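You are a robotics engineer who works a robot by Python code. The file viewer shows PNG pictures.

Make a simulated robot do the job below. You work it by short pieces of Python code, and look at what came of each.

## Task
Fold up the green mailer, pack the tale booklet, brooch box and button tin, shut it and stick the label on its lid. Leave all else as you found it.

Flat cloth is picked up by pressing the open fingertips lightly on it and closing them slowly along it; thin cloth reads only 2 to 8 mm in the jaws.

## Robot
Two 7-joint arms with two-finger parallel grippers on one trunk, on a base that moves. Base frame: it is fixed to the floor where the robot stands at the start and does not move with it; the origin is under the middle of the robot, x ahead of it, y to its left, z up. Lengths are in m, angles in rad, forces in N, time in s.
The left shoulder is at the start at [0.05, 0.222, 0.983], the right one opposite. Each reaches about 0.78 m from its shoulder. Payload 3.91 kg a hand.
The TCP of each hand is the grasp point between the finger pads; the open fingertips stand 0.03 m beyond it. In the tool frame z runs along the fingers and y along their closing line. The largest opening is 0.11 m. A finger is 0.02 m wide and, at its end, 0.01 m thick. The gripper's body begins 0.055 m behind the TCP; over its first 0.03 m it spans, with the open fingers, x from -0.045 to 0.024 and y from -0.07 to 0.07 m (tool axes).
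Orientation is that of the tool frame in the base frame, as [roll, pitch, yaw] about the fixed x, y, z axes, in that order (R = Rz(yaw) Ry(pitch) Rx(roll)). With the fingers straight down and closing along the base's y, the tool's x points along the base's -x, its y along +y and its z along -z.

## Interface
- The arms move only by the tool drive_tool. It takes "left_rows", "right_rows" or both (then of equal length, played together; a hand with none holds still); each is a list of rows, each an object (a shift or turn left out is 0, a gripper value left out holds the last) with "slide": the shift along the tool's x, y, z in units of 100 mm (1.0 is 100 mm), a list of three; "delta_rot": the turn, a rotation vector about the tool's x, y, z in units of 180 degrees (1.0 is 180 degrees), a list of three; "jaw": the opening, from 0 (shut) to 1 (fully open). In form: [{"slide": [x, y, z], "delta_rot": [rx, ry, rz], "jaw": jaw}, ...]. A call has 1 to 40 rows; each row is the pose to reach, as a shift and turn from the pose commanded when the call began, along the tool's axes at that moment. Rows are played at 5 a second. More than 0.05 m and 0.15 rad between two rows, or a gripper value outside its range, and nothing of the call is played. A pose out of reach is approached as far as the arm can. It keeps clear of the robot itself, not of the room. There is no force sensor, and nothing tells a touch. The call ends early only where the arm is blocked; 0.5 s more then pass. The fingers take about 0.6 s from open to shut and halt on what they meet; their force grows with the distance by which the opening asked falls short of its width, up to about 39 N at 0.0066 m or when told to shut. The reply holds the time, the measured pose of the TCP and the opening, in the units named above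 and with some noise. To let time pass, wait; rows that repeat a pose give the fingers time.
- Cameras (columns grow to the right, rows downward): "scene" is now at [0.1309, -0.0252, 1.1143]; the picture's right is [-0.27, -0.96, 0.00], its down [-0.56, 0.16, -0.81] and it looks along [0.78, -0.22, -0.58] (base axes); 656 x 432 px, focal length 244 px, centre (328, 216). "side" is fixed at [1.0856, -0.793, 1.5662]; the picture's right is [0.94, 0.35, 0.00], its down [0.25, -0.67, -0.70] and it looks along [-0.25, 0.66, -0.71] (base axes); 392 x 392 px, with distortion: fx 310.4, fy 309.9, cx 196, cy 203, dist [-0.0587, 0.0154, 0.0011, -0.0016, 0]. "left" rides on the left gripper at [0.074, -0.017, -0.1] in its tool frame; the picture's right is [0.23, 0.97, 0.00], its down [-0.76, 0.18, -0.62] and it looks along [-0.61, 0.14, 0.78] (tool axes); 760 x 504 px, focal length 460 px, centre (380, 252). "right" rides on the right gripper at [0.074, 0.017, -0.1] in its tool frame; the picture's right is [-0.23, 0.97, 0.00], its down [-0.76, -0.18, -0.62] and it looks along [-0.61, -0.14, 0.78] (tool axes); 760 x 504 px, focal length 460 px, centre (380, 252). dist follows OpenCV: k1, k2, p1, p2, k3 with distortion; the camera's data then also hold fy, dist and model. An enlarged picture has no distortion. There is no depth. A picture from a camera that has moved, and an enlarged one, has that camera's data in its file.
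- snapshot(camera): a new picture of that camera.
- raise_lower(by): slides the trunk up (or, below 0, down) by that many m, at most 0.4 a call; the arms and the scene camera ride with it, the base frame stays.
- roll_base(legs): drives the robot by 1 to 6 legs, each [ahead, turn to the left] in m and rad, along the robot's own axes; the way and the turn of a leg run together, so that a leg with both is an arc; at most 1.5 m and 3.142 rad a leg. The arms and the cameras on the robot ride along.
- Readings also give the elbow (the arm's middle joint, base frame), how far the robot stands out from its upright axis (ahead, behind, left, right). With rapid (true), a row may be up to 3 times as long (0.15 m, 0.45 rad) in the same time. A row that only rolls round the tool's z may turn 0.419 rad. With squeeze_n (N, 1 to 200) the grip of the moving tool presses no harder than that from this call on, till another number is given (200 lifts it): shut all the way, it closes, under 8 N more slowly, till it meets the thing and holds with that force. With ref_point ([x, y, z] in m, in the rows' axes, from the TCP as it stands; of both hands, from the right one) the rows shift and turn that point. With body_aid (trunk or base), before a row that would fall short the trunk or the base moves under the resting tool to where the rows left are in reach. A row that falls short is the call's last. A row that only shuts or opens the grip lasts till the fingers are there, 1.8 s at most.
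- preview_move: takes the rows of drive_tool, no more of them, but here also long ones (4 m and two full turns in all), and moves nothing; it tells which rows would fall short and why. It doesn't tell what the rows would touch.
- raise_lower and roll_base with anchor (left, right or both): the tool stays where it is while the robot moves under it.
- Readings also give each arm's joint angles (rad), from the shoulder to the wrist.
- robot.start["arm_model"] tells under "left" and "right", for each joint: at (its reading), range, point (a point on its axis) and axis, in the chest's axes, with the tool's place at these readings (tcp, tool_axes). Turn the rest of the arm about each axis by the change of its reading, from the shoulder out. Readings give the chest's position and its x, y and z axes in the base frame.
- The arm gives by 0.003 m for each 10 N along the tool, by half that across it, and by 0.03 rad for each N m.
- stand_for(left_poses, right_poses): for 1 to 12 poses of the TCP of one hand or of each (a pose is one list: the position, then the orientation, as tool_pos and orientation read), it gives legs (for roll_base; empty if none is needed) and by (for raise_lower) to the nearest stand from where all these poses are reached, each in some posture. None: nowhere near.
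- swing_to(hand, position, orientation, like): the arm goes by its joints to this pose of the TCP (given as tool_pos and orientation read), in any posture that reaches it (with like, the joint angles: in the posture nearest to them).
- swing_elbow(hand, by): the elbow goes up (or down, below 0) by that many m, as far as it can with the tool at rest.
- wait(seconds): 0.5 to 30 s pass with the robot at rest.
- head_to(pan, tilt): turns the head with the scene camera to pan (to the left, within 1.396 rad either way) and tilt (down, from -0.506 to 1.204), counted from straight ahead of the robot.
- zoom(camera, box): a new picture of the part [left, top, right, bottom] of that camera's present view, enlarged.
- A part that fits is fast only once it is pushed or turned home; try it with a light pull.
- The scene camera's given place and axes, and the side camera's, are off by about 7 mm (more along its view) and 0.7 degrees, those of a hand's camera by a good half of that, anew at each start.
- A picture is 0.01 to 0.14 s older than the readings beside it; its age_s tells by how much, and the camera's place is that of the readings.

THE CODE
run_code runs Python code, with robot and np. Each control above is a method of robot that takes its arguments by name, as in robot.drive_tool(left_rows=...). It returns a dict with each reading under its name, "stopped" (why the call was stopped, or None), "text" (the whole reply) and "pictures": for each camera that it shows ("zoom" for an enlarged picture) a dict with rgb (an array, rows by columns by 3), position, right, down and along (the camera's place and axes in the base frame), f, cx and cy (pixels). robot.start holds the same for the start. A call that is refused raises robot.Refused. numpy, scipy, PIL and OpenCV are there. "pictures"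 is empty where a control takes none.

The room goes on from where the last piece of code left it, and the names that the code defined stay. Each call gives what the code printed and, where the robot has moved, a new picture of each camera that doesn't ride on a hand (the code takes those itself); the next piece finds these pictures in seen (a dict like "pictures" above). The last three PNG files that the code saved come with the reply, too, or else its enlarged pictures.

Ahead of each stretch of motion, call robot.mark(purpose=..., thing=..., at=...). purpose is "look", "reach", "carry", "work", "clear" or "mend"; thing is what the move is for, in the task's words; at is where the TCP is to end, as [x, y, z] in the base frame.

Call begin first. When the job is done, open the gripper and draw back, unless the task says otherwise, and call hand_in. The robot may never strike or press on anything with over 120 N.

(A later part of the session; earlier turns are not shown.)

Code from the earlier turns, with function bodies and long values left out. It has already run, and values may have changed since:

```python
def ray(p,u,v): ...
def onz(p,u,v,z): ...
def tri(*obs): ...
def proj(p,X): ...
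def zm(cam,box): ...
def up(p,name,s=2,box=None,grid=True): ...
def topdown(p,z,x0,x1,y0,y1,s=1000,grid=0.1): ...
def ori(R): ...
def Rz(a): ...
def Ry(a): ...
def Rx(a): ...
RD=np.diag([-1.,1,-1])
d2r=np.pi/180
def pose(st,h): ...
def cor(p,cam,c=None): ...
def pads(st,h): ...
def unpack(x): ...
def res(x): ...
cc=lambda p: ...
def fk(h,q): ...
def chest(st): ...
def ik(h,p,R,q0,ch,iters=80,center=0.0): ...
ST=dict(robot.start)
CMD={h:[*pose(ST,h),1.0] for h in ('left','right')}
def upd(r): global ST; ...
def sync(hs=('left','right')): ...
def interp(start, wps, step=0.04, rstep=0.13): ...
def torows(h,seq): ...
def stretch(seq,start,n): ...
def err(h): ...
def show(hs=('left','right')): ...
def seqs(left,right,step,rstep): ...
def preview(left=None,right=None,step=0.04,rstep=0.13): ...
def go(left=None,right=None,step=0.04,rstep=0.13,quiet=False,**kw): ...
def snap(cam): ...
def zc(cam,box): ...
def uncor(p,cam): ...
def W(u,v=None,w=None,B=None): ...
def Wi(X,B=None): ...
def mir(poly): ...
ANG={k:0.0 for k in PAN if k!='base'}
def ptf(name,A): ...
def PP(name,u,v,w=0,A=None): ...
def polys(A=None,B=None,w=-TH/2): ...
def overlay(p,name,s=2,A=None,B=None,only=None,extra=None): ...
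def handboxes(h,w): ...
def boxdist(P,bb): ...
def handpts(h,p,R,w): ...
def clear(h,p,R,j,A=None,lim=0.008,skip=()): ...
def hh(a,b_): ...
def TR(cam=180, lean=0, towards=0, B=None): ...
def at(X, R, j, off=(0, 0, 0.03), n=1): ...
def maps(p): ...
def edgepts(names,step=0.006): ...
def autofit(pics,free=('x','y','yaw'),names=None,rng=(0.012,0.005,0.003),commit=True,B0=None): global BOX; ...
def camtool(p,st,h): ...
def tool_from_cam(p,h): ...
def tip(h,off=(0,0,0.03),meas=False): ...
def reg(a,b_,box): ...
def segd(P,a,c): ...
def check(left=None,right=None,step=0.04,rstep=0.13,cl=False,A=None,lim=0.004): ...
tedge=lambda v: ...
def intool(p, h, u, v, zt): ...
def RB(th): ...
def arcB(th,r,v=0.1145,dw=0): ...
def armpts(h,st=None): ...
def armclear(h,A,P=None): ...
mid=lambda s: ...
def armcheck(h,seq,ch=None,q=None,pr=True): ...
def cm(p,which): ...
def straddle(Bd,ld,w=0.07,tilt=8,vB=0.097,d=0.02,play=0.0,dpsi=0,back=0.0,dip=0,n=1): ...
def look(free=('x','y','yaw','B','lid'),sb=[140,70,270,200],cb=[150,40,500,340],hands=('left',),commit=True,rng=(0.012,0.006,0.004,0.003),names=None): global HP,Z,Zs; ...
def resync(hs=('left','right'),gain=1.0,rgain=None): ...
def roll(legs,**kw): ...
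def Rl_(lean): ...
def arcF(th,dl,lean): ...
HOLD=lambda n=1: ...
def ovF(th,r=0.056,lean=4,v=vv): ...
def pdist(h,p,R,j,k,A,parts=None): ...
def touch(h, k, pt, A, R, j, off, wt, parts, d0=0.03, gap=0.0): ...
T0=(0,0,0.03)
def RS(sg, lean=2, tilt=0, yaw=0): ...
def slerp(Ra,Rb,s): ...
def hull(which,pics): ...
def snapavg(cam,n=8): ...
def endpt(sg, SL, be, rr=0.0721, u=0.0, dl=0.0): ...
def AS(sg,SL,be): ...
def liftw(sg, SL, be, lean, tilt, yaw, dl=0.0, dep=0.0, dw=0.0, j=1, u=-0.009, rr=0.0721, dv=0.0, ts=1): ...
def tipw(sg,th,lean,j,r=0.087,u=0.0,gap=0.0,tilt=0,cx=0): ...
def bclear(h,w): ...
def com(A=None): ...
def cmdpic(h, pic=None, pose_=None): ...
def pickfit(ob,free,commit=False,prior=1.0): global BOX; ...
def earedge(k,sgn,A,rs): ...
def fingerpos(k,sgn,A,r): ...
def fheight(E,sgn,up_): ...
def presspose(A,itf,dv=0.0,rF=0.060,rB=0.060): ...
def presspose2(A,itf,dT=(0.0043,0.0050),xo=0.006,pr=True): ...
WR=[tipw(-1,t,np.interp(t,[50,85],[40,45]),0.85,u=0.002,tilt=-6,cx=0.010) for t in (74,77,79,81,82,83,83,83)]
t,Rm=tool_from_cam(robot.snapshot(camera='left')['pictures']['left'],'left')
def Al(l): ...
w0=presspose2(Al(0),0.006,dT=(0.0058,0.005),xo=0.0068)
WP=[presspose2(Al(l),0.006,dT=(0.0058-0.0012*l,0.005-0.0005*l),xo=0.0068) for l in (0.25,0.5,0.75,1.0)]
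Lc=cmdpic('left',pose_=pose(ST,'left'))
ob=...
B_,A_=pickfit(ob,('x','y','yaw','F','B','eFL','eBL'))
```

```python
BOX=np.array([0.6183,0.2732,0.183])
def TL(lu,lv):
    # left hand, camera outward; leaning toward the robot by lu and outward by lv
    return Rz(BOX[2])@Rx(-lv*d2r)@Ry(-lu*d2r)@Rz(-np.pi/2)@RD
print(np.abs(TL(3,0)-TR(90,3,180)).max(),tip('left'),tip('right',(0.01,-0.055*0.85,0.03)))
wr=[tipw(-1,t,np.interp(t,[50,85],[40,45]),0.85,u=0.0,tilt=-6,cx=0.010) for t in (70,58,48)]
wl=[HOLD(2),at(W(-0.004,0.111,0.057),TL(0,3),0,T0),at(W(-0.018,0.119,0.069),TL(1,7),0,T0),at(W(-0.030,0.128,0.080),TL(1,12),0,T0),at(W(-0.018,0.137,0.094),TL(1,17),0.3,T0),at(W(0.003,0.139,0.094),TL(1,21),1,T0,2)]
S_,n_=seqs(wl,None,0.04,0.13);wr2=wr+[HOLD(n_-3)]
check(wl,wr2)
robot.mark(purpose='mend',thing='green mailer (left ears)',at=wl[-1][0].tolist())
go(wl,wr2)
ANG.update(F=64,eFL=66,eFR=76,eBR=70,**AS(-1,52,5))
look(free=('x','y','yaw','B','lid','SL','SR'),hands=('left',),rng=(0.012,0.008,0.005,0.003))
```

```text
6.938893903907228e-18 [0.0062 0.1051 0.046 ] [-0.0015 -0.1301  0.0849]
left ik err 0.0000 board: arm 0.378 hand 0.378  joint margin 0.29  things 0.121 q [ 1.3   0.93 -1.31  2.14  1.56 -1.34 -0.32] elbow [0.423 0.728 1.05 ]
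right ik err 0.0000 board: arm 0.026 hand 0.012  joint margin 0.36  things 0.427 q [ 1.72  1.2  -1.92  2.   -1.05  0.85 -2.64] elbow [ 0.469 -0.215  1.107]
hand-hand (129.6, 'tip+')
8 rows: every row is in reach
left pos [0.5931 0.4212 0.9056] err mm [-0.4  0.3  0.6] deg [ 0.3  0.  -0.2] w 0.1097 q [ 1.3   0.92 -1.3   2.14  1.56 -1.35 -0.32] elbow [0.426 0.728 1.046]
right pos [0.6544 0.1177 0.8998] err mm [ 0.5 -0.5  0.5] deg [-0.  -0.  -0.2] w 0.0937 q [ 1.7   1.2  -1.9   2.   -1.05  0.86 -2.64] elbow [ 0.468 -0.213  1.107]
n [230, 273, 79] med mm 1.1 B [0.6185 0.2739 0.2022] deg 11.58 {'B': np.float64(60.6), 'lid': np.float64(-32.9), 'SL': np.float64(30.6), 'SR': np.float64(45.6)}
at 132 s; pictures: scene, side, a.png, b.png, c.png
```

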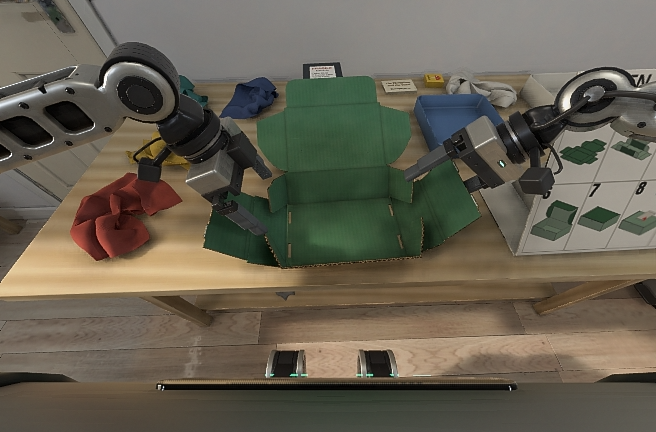

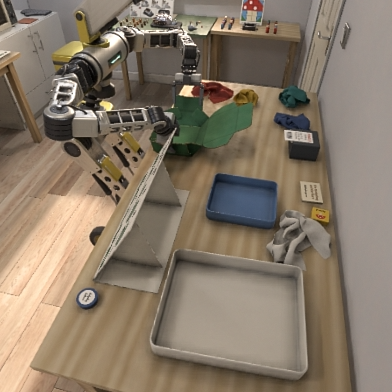

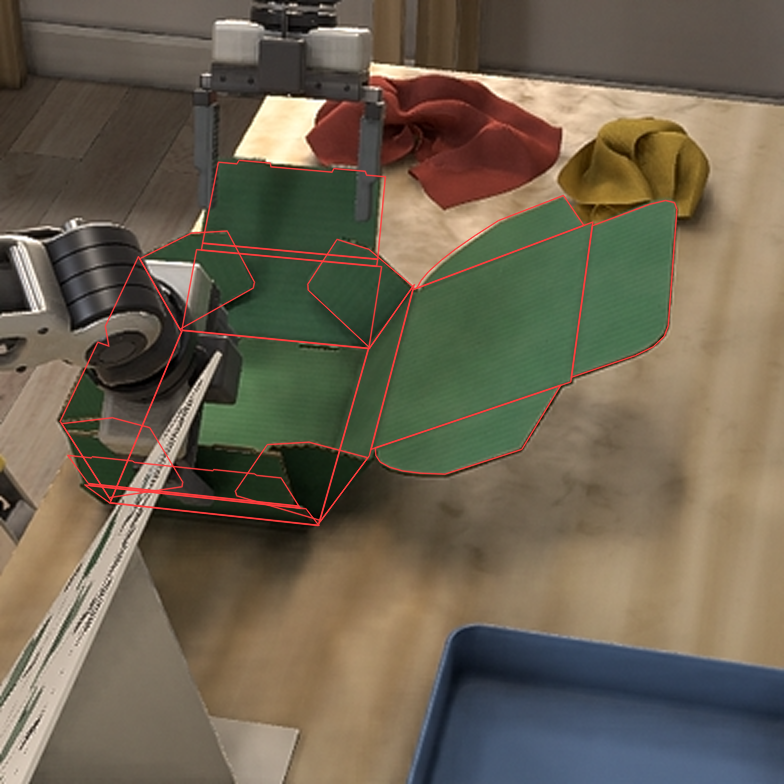

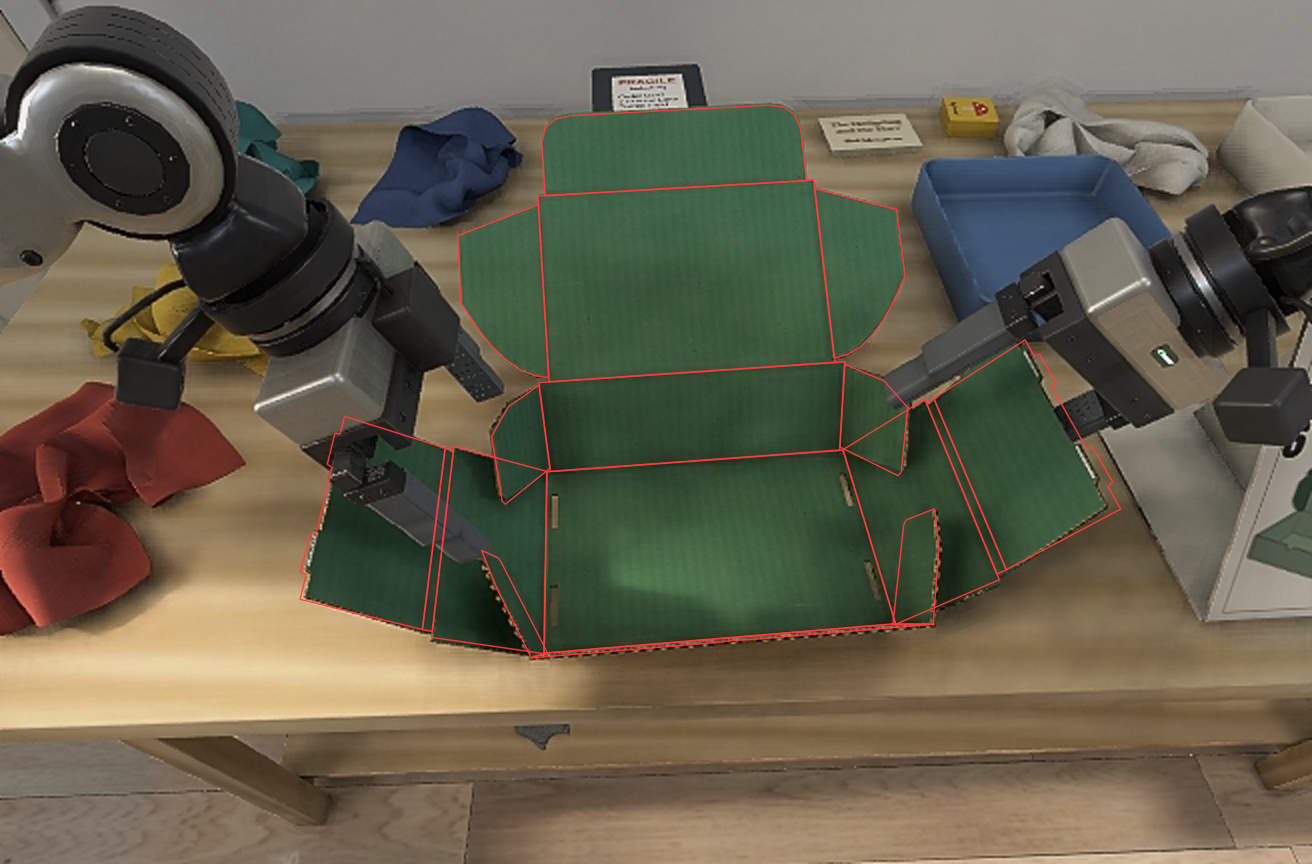

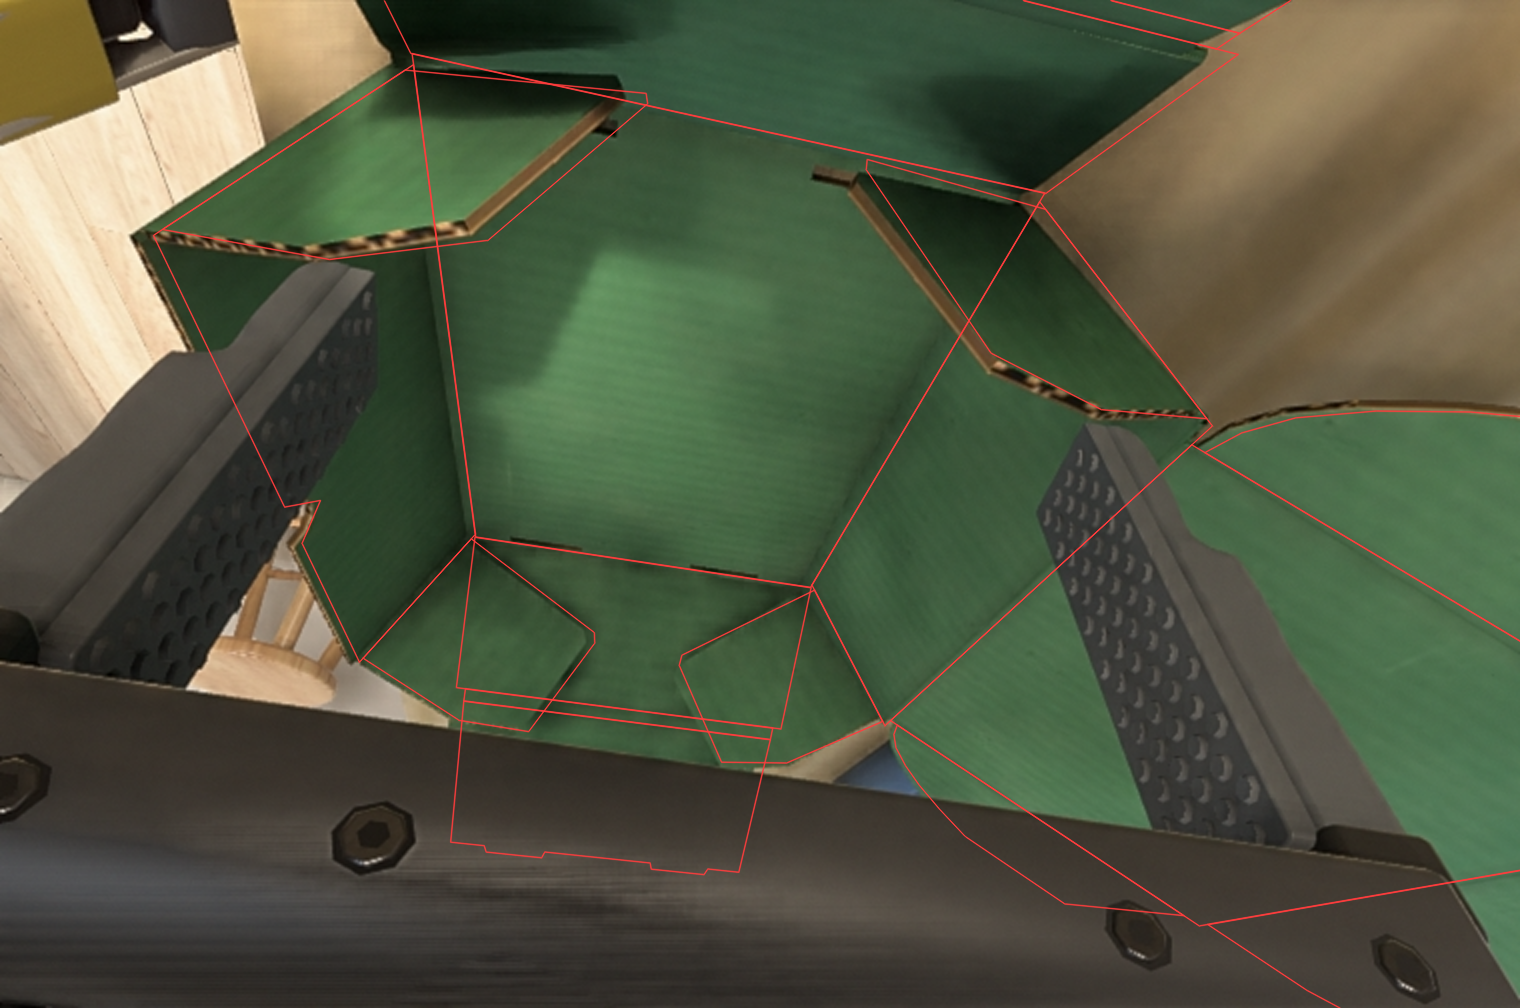

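```python
Lc=cmdpic('left')
ob=[(Lc,815,167,'base',0.0237,0.1113),(Lc,812,179,'base',0.0237,0.107),(Lc,616,137,'base',-0.0237,0.107),(Lc,511,540,'base',-0.055,-0.109),(Lc,581,550,'base',-0.0237,-0.109),(Lc,691,567,'base',0.0237,-0.109),(Lc,757,577,'base',0.055,-0.109),
(Lc,467,228,'eFL',-0.128,0.1825),(Lc,311,251,'eFL',-0.1405,0.1575),(Lc,622,92,'eFL',-0.0814,0.1825),(Lc,135,237,'F',-0.145,0.113),(Lc,354,661,'F',-0.145,-0.113),
(Lc,991,366,'eBL',0.128,0.1825),(Lc,1095,412,'eBL',0.1405,0.1575),(Lc,853,186,'eBL',0.0814,0.1825),(Lc,1209,420,'B',0.145,0.113),(Lc,1210,52,'SL',0.0753,0.1875,0)]
B_,A_=pickfit(ob,('x','y','yaw','F','B','eFL','eBL','SL'),commit=True)
overlay(Lc,'c.png',2)
ANG.update(AS(-1,52,5));print(com())
for k,sgn in (('eFL',-1),('eBL',1)): print(k,earedge(k,sgn,ANG,[0.0445,0.05,0.055,0.06,0.0695]).round(4).tolist())
print(tip('left'),tip('right',(0.01,-0.055*0.85,0.03)),clear('right',*CMD['right']))
```

```text
res mm [ 0.2 -0.3 -0.1  0.2  0.1  0.3 -0.4 -0.9  0.9 -0.4 -0.1 -0.8  1.3 -0.6  0.   0.2 -0.3  0.8  0.3 -0.6 -0.3  0.9 -0.9  1.1 -0.1  0.3  0.9  0.7 -0.2 -0.4 -0.9
  0.2  0.1  0. ] [0.6153 0.2731 0.208 ] {'F': 66.0, 'B': 56.9, 'eFL': 64.5, 'eBL': 67.2, 'SL': 29.4}
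(array([0.0629, 0.0024, 0.0496]), np.float64(0.18233438999999999))
eFL [[-0.065, 0.1321, 0.0749], [-0.0594, 0.1345, 0.0744], [-0.0542, 0.1367, 0.074], [-0.0491, 0.1388, 0.0736], [-0.0393, 0.1429, 0.0727]]
eBL [[0.0764, 0.1302, 0.076], [0.0707, 0.1324, 0.0765], [0.0654, 0.1343, 0.0769], [0.0602, 0.1362, 0.0773], [0.0503, 0.1399, 0.0781]]
[0.0094 0.1384 0.094 ] [-0.0014 -0.1753  0.0626] [('IR', 'tip-', 7.5)]
at 132 s; pictures: c.png
```

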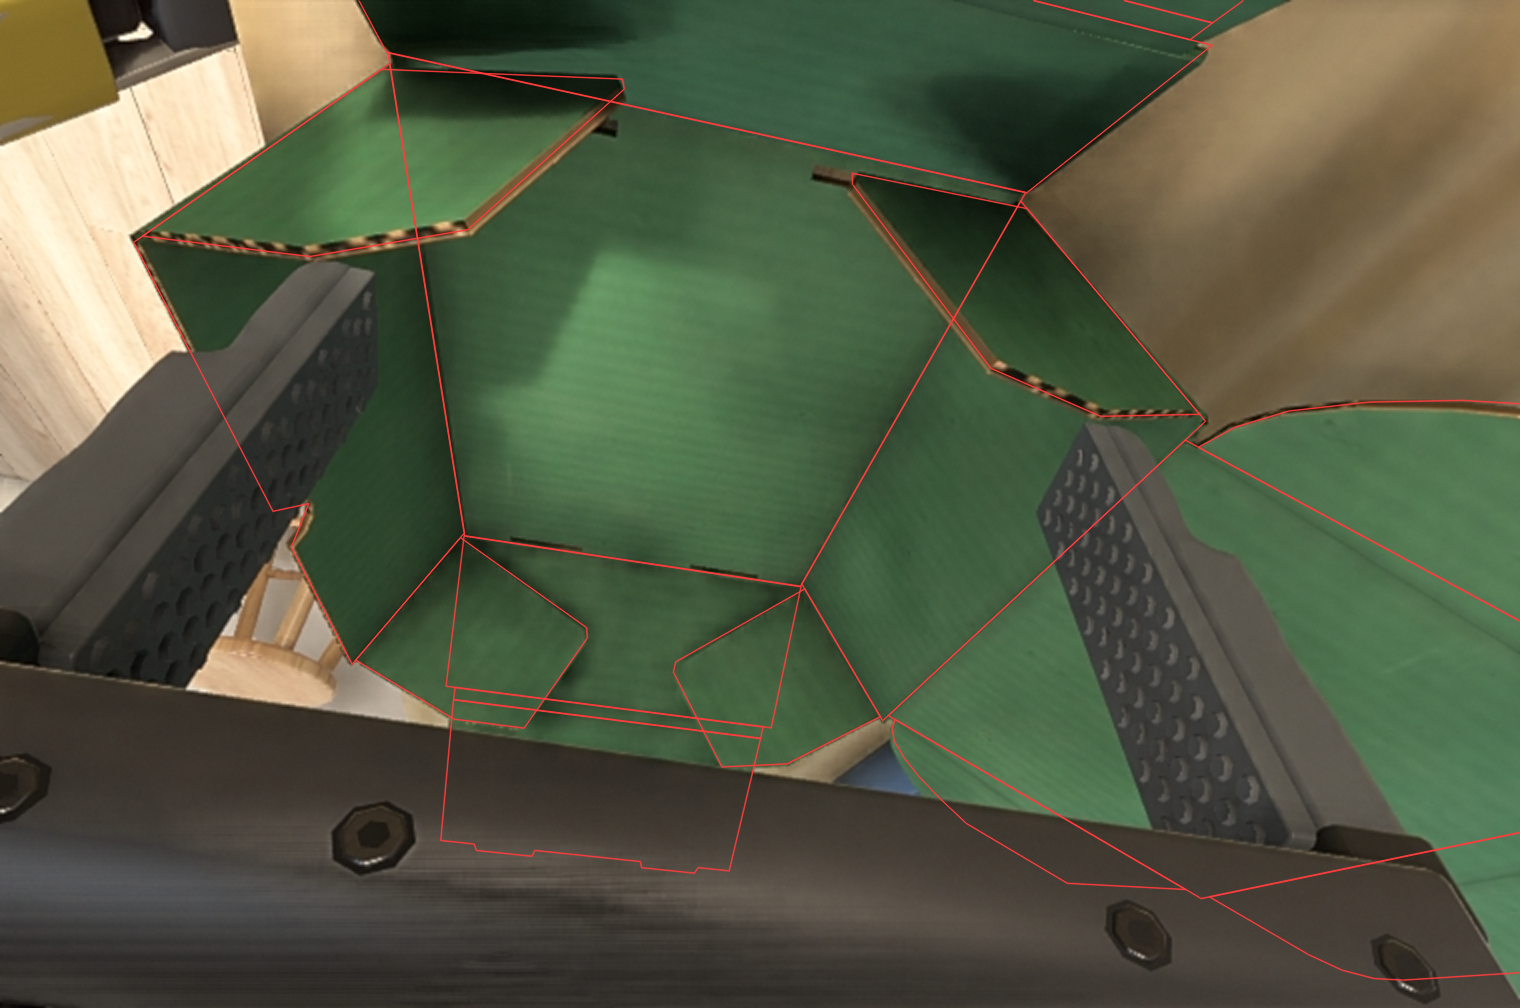

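```python
def presspose3(A,itf,r=(0.052,0.052),lv=None,pr=True,xo=0.0):
    rs=np.linspace(0.02,0.0695,200);ph=(A['eFL']+A['eBL'])/2
    lv=np.degrees(np.arctan(0.052*np.cos(ph*d2r)/0.075))+4 if lv is None else lv
    Q=Rx(-lv*d2r)
    Ef=earedge('eFL',-1,A,rs)@Q;Eb=earedge('eBL',1,A,rs)@Q
    cf=earedge('eFL',-1,A,[r[0]])[0]@Q;cb=earedge('eBL',1,A,[r[1]])[0]@Q
    uf=cf[0]+0.008;ub=cb[0]-0.008;ex=max(0,ub-uf-0.109);uf+=ex/2;ub-=ex/2
    wf,wb=fheight(Ef,-1,uf),fheight(Eb,1,ub);le=float(np.clip(np.degrees(np.arctan2(wb-wf,ub-uf+0.012)),-3.5,3.5))
    X=Q@np.array([(uf+ub)/2,(cf[1]+cb[1])/2-xo,(wf+wb)/2-itf])
    if pr: print({k:round(A[k]) for k in ('F','B','eFL','eBL')},'pads',round(uf,4),round(ub,4),'X',X.round(4),'dv',round(cf[1]-cb[1],4),'lean',round(le,1),round(lv,1))
    return at(W(X),TL(le,lv),min(1,(ub-uf)/0.11),T0)
def Al(l):
    e=min(1,l*1.25);return dict(F=66+l*24.5,B=56.9+l*34.1,eFL=64.5+e*25,eBL=67.2+e*22.3)
pre=presspose3(Al(0),-0.004)
WP=[presspose3(Al(0),0.004),presspose3(Al(0),0.0045,pr=False)]+[presspose3(Al(l),0.0045) for l in (0.09,0.2,0.32,0.44,0.56,0.68,0.79,0.9,1.0)]
ths=[50,52,56,61,66,71,75,78,81,83,83]
WR=[tipw(-1,t,np.interp(t,[50,85],[39,44]),0.85,u=-0.002,tilt=-9,cx=0.010) for t in ths]
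check([pre]+WP,[HOLD()]+WR);print([bclear('right',w)[0] for w in WR],[round(w[2]*0.11,4) for w in WP])
```

```text
{'F': 66, 'B': 57, 'eFL': 64, 'eBL': 67} pads -0.0488 0.0602 X [0.0057 0.136  0.0802] dv 0.0029 lean 1.3 19.8
{'F': 66, 'B': 57, 'eFL': 64, 'eBL': 67} pads -0.0488 0.0602 X [0.0057 0.1333 0.0727] dv 0.0029 lean 1.3 19.8
{'F': 68, 'B': 60, 'eFL': 67, 'eBL': 70} pads -0.0454 0.0557 X [0.0051 0.1308 0.0715] dv 0.0028 lean 1.5 18.3
{'F': 71, 'B': 64, 'eFL': 71, 'eBL': 73} pads -0.0408 0.0498 X [0.0045 0.1281 0.0705] dv 0.0025 lean 1.6 16.2
{'F': 74, 'B': 68, 'eFL': 74, 'eBL': 76} pads -0.0361 0.0436 X [0.0038 0.1251 0.069 ] dv 0.0021 lean 1.7 14.0
{'F': 77, 'B': 72, 'eFL': 78, 'eBL': 79} pads -0.0316 0.0376 X [0.003  0.1221 0.0672] dv 0.0016 lean 1.9 11.6
{'F': 80, 'B': 76, 'eFL': 82, 'eBL': 83} pads -0.0274 0.0319 X [0.0023 0.1191 0.065 ] dv 0.0011 lean 1.9 9.2
{'F': 83, 'B': 80, 'eFL': 86, 'eBL': 86} pads -0.0235 0.0265 X [0.0015 0.1161 0.0626] dv 0.0006 lean 1.7 6.8
{'F': 85, 'B': 84, 'eFL': 89, 'eBL': 89} pads -0.0202 0.0219 X [0.0009 0.1133 0.06  ] dv 0.0001 lean 1.3 4.6
{'F': 88, 'B': 88, 'eFL': 90, 'eBL': 90} pads -0.0171 0.0176 X [0.0003 0.1131 0.0573] dv 0.0 lean 0.5 4.3
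{'F': 90, 'B': 91, 'eFL': 90, 'eBL': 90} pads -0.0145 0.0139 X [-0.0003  0.1131  0.0547] dv -0.0 lean -0.7 4.3
left ik err 0.0001 board: arm 0.405 hand 0.394  joint margin 0.35  things 0.113 q [ 1.34  0.64 -1.45  2.04  1.41 -1.56 -0.09] elbow [0.487 0.67  1.042]
right ik err 0.0001 board: arm 0.026 hand 0.012  joint margin 0.36  things 0.412 q [ 1.72  1.15 -1.89  2.09 -1.08  0.75 -2.51] elbow [ 0.481 -0.207  1.112]
hand-hand (126.5, 'tip+')
12 rows: every row is in reach
[0.024, 0.025, 0.028, 0.032, 0.035, 0.039, 0.041, 0.043, 0.044, 0.046, 0.046] [np.float64(0.109), np.float64(0.109), np.float64(0.1011), np.float64(0.0906), np.float64(0.0796), np.float64(0.0691), np.float64(0.0592), np.float64(0.05), np.float64(0.0421), np.float64(0.0348), np.float64(0.0284)]
at 132 s; pictures: scene, side
```

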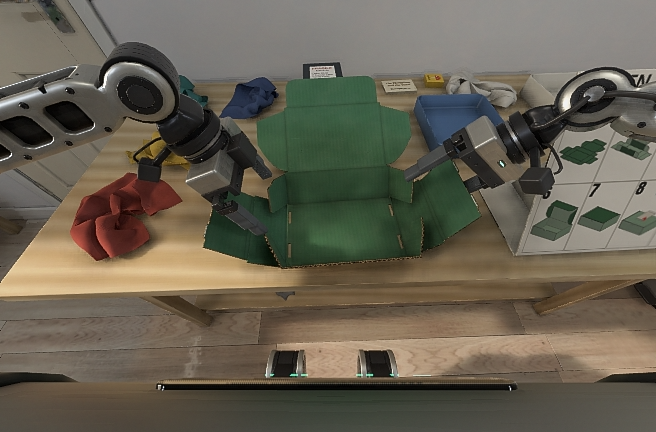

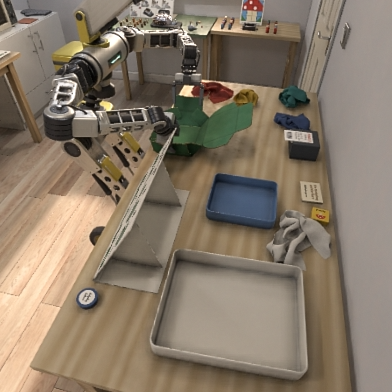

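```python
robot.mark(purpose='work',thing='green mailer (front and back walls)',at=WP[-1][0].tolist())
go([(pre[0],pre[1],1.0,1),(WP[1][0],WP[1][1],1.0,1)],[WR[0],WR[1]])
Lc=snap('left');overlay(Lc,'c.png',2);up(zc('side',[165,100,215,150]),'b.png',2)
```

```text
left pos [0.5897 0.4156 0.8897] err mm [-0.9  1.3  6.3] deg [ 0.2 -0.7  0.2] w 0.1092 q [ 1.26  0.91 -1.33  2.17  1.47 -1.33 -0.25] elbow [0.426 0.725 1.042]
right pos [0.6493 0.1259 0.9036] err mm [-0.9  2.7  0.3] deg [-0.5 -0.  -0.1] w 0.0937 q [ 1.72  1.21 -1.91  2.05 -1.12  0.82 -2.57] elbow [ 0.466 -0.214  1.107]
at 133 s; pictures: scene, side, c.png, b.png
```

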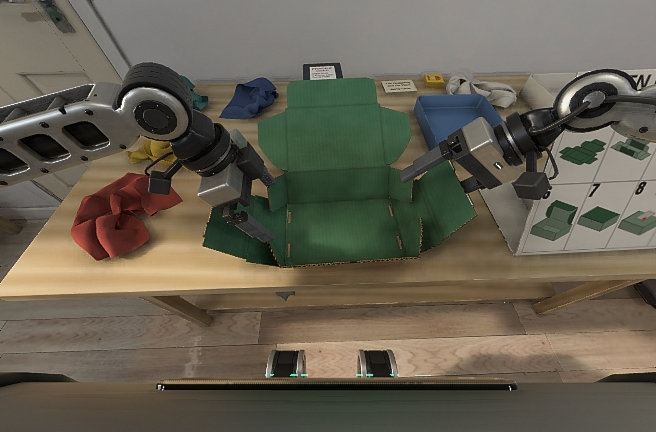

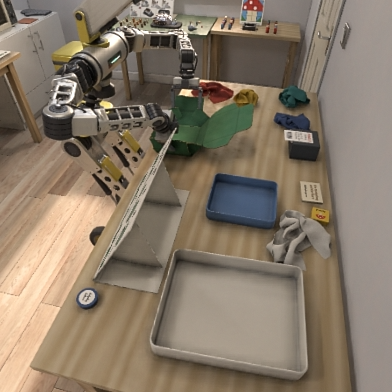

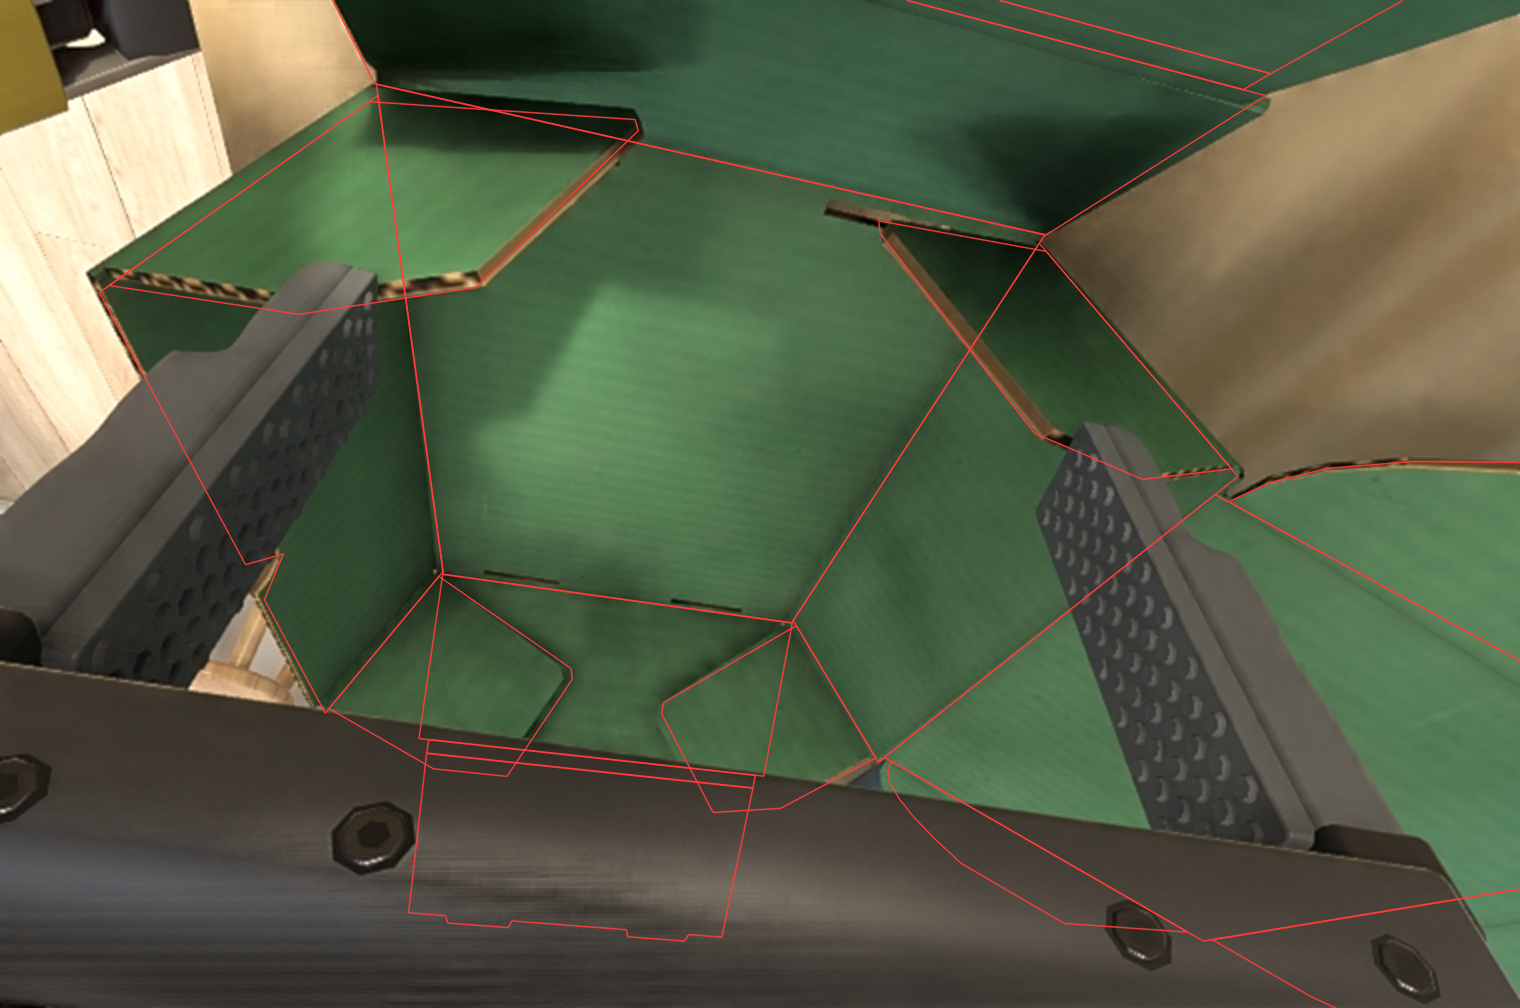

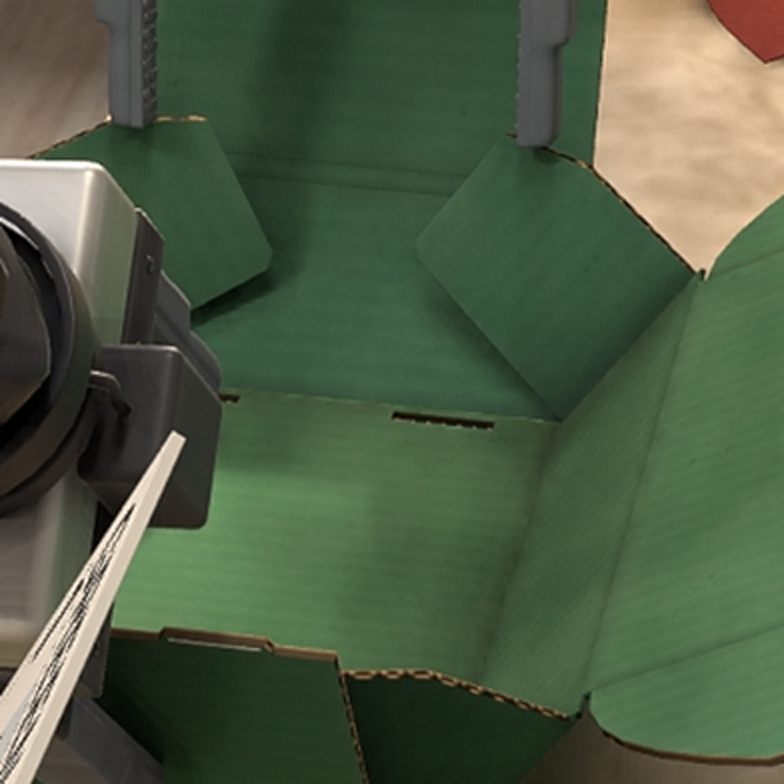

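```python
go(WP[2:7],WR[2:7])
ANG.update(Al(0.56));ANG.update(AS(-1,76,12));ANG.update(eFR=85,eBR=85)
Lc=snap('left');overlay(Lc,'c.png',2);up(zc('side',[165,100,215,150]),'b.png',2)
```

```text
left pos [0.5916 0.3954 0.8845] err mm [0.6 0.9 6.9] deg [ 0.2 -0.7  0.1] w 0.058 q [ 1.36  0.73 -1.43  2.12  1.41 -1.49 -0.1 ] elbow [0.471 0.692 1.046]
right pos [0.6421 0.1508 0.9215] err mm [-2.4  0.5  1.4] deg [-0.4 -0.2 -0.3] w 0.0938 q [ 1.73  1.18 -1.88  2.09 -1.1   0.78 -2.51] elbow [ 0.474 -0.213  1.111]
at 134 s; pictures: scene, side, c.png, b.png
```

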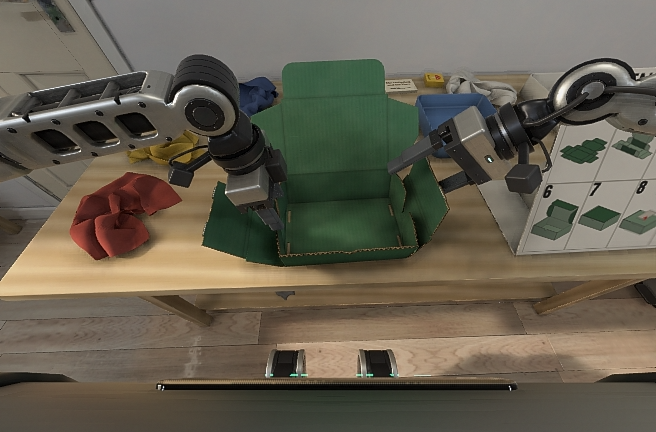

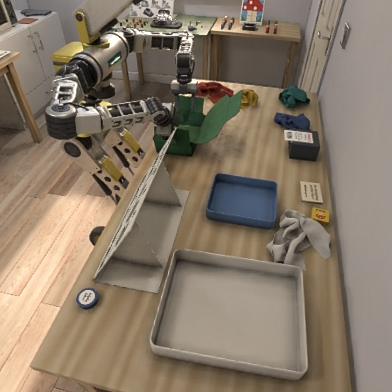

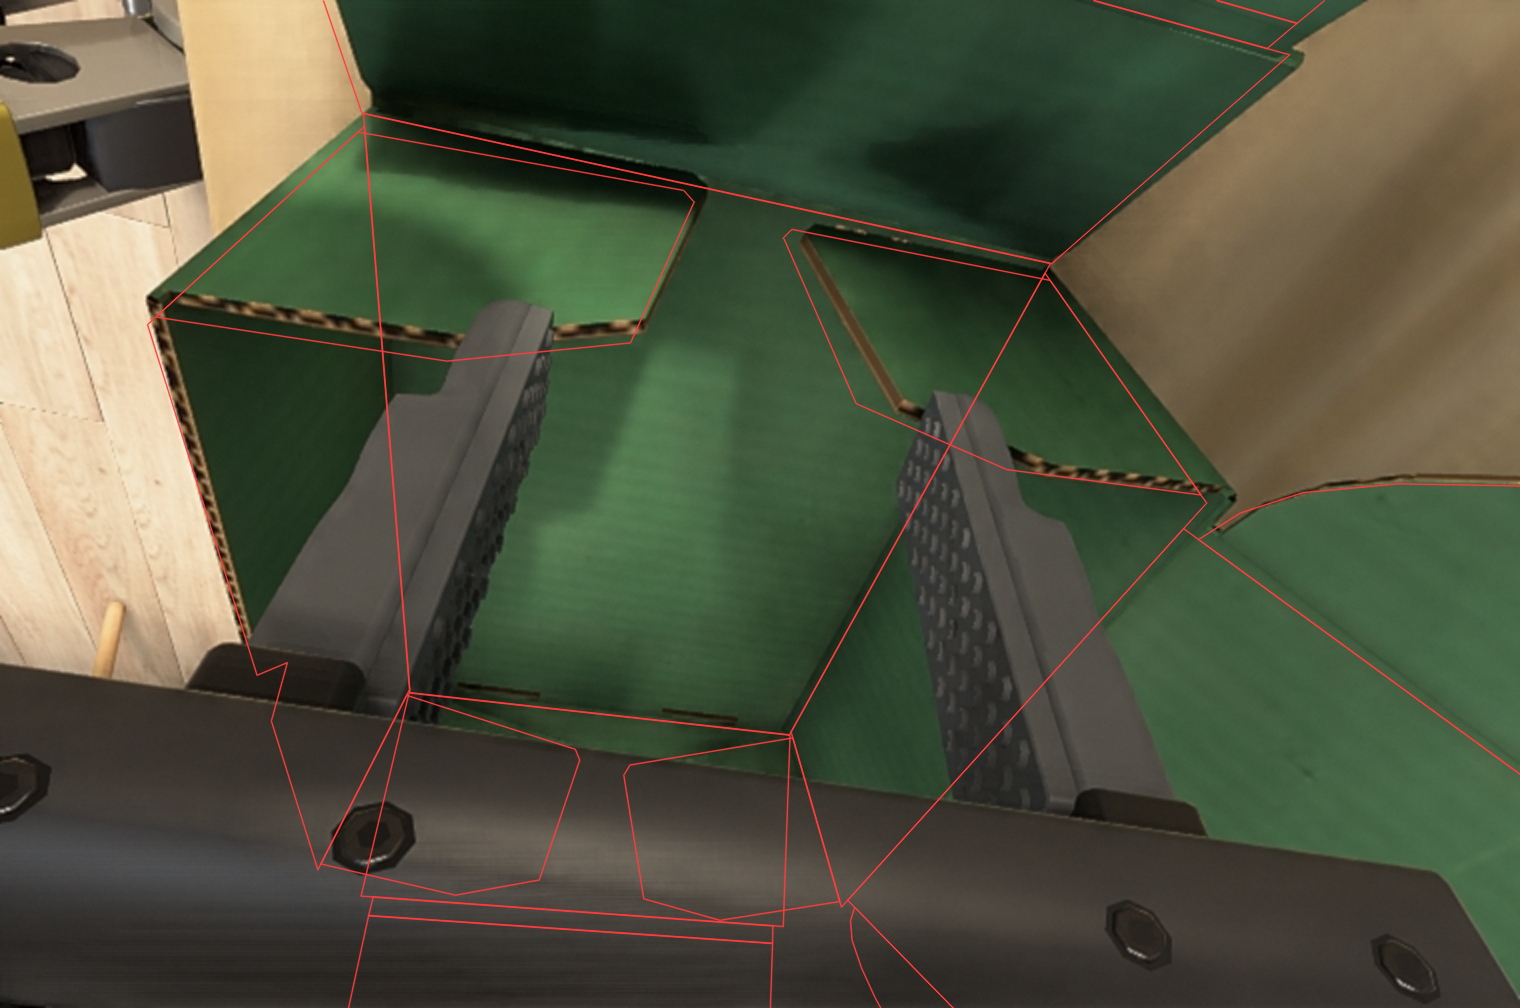

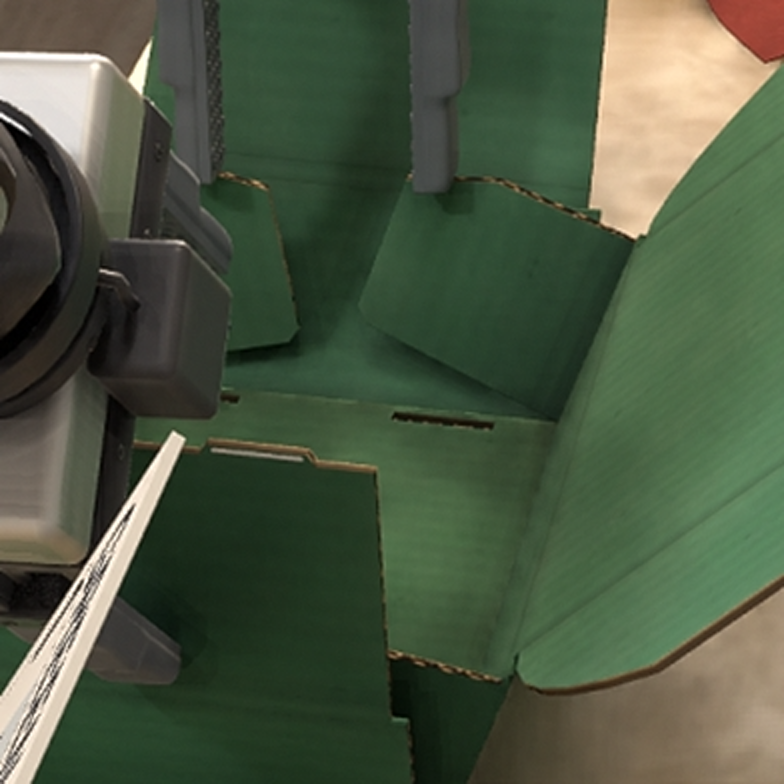

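```python
ob=[(Lc,459,685,'base',-0.055,-0.109),(Lc,540,694,'base',-0.0237,-0.109),(Lc,663,711,'base',0.0237,-0.109),(Lc,737,719,'base',0.055,-0.109),
(Lc,644,325,'eFL',-0.128,0.1825),(Lc,706,186,'eFL',-0.0814,0.1825),(Lc,152,300,'F',-0.145,0.113),(Lc,902,405,'eBL',0.128,0.1825),(Lc,1043,464,'eBL',0.1405,0.1575),(Lc,803,239,'eBL',0.0814,0.1825),(Lc,1232,496,'B',0.145,0.113),(Lc,1305,58,'SL',0.0753,0.1875,0)]
B_,A_=pickfit(ob,('x','y','yaw','F','B','eFL','eBL','SL'))
t,Rm=tool_from_cam(robot.snapshot(camera='left')['pictures']['left'],'left')
print('tool',Wi(t+Rm@np.array(T0),B_).round(4),'cmd',tip('left').round(4),ST['left_grip_width'])
for k,sgn in (('eFL',-1),('eBL',1)):
    E=W(earedge(k,sgn,A_,[0.0445,0.05,0.055,0.062,0.0695]),B=B_);print(k,((E-t)@Rm).round(4).tolist())
Ac={k:A_[k] for k in ('F','B','eFL','eBL')}
for r in ((0.049,0.058),(0.05,0.057)):
    w0=presspose3(Ac,0.0065,r=r,lv=9.2,xo=0.004);print(Wi(w0[0]+w0[1]@np.array(T0)).round(4),w0[2]*0.11)
```

```text
res mm [-1.3  0.3 -0.   0.8 -0.2 -0.   1.2  0.6  0.2  0.  -0.4 -0.  -0.1  0.1 -1.   0.1  0.7  0.8 -0.2 -0.9  0.3 -0.1  0.8  0. ] [0.6137 0.2763 0.1917] {'F': 80.4, 'B': 72.5, 'eFL': 82.2, 'eBL': 82.4, 'SL': 30.6}
tool [0.0025 0.117  0.0705] cmd [0.0023 0.1191 0.065 ] 0.058
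eFL [[0.0026, -0.0449, 0.0273], [0.0035, -0.0391, 0.0293], [0.0044, -0.0339, 0.031], [0.0056, -0.0265, 0.0335], [0.0068, -0.0187, 0.0361]]
eBL [[0.0005, 0.0503, 0.0281], [0.0015, 0.0442, 0.0287], [0.0023, 0.0387, 0.0292], [0.0036, 0.031, 0.03], [0.0049, 0.0228, 0.0307]]
{'F': 80, 'B': 73, 'eFL': 82, 'eBL': 82} pads -0.0297 0.0298 X [0.     0.1151 0.0645] dv -0.0006 lean 2.5 9.2
[0.     0.1151 0.0645] 0.059523069316471444
{'F': 80, 'B': 73, 'eFL': 82, 'eBL': 82} pads -0.0287 0.0309 X [0.0011 0.1151 0.0644] dv -0.0003 lean 2.9 9.2
[0.0011 0.1151 0.0644] 0.05955805406313367
at 134 s; pictures: none, as the robot has not moved
```

```python
def cpts(p,R,j,x=0.003): return [Wi(p+R@np.array([x,s*(j*0.055+0.010),0.03])) for s in (-1,1)]
def posefrom(Pf,Pb,lv,x=0.003):
    Q=Rx(-lv*d2r);d=(Pb-Pf)@Q;le=np.degrees(np.arctan2(d[2],d[0]));j=(np.hypot(d[0],d[2])-0.020)/0.11
    return at(W((Pf+Pb)/2),TL(le,lv),j,(x,0,0.03)),le
Pf0,Pb0=cpts(*CMD['left'])
def mp(A): return earedge('eFL',-1,A,[0.050])[0],earedge('eBL',1,A,[0.0548])[0]
f0,b0=mp(Ac);WP=[]
for l in (0.22,0.45,0.66,0.85,1.0):
    e=min(1,1.3*l);A=dict(F=80.4+l*10,B=72.5+l*18.8,eFL=82.2+e*7.3,eBL=82.4+e*7.1);f,b=mp(A)
    w,le=posefrom(Pf0+f-f0,Pb0+b-b0,9.2-e*5);WP.append(w);print(round(le,1),round(w[2]*0.11,4),Wi(w[0]+w[1]@np.array(T0)).round(4))
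WR=[tipw(-1,t,np.interp(t,[50,85],[39,44]),0.85,u=-0.002,tilt=-9,cx=0.010) for t in (78,80,82,83,83)]
go(WP,WR)
ANG.update(A);ANG.update(AS(-1,82,14));ANG.update(eFR=89,eBR=89,lid=-30)
look(free=('lid',),hands=('left',),rng=(0.012,0.008,0.005,0.003))
```

```text
1.3 0.0509 [0.001  0.1172 0.0629]
0.2 0.0426 [-0.0003  0.1152  0.0604]
-1.4 0.0354 [-0.0014  0.1134  0.0579]
-3.5 0.0294 [-0.0023  0.1125  0.0555]
-5.6 0.0249 [-0.0029  0.1125  0.0535]
left pos [0.5928 0.3847 0.8745] err mm [ 1.1 -0.6  8.2] deg [ 0.  -0.4 -0.2] w 0.0235 q [ 1.37  0.62 -1.44  1.98  1.53 -1.58 -0.14] elbow [0.493 0.666 1.044]
right pos [0.641  0.1623 0.9254] err mm [-1.3  1.4  2.6] deg [-0.4 -0.1 -0.2] w 0.0938 q [ 1.77  1.15 -1.91  2.1  -1.08  0.75 -2.49] elbow [ 0.479 -0.203  1.113]
n [252, 191, 54] med mm 1.61 B [0.6153 0.2731 0.208 ] deg 11.92 {'lid': np.float64(-32.9)}
at 135 s; pictures: scene, side, a.png, b.png, c.png
```

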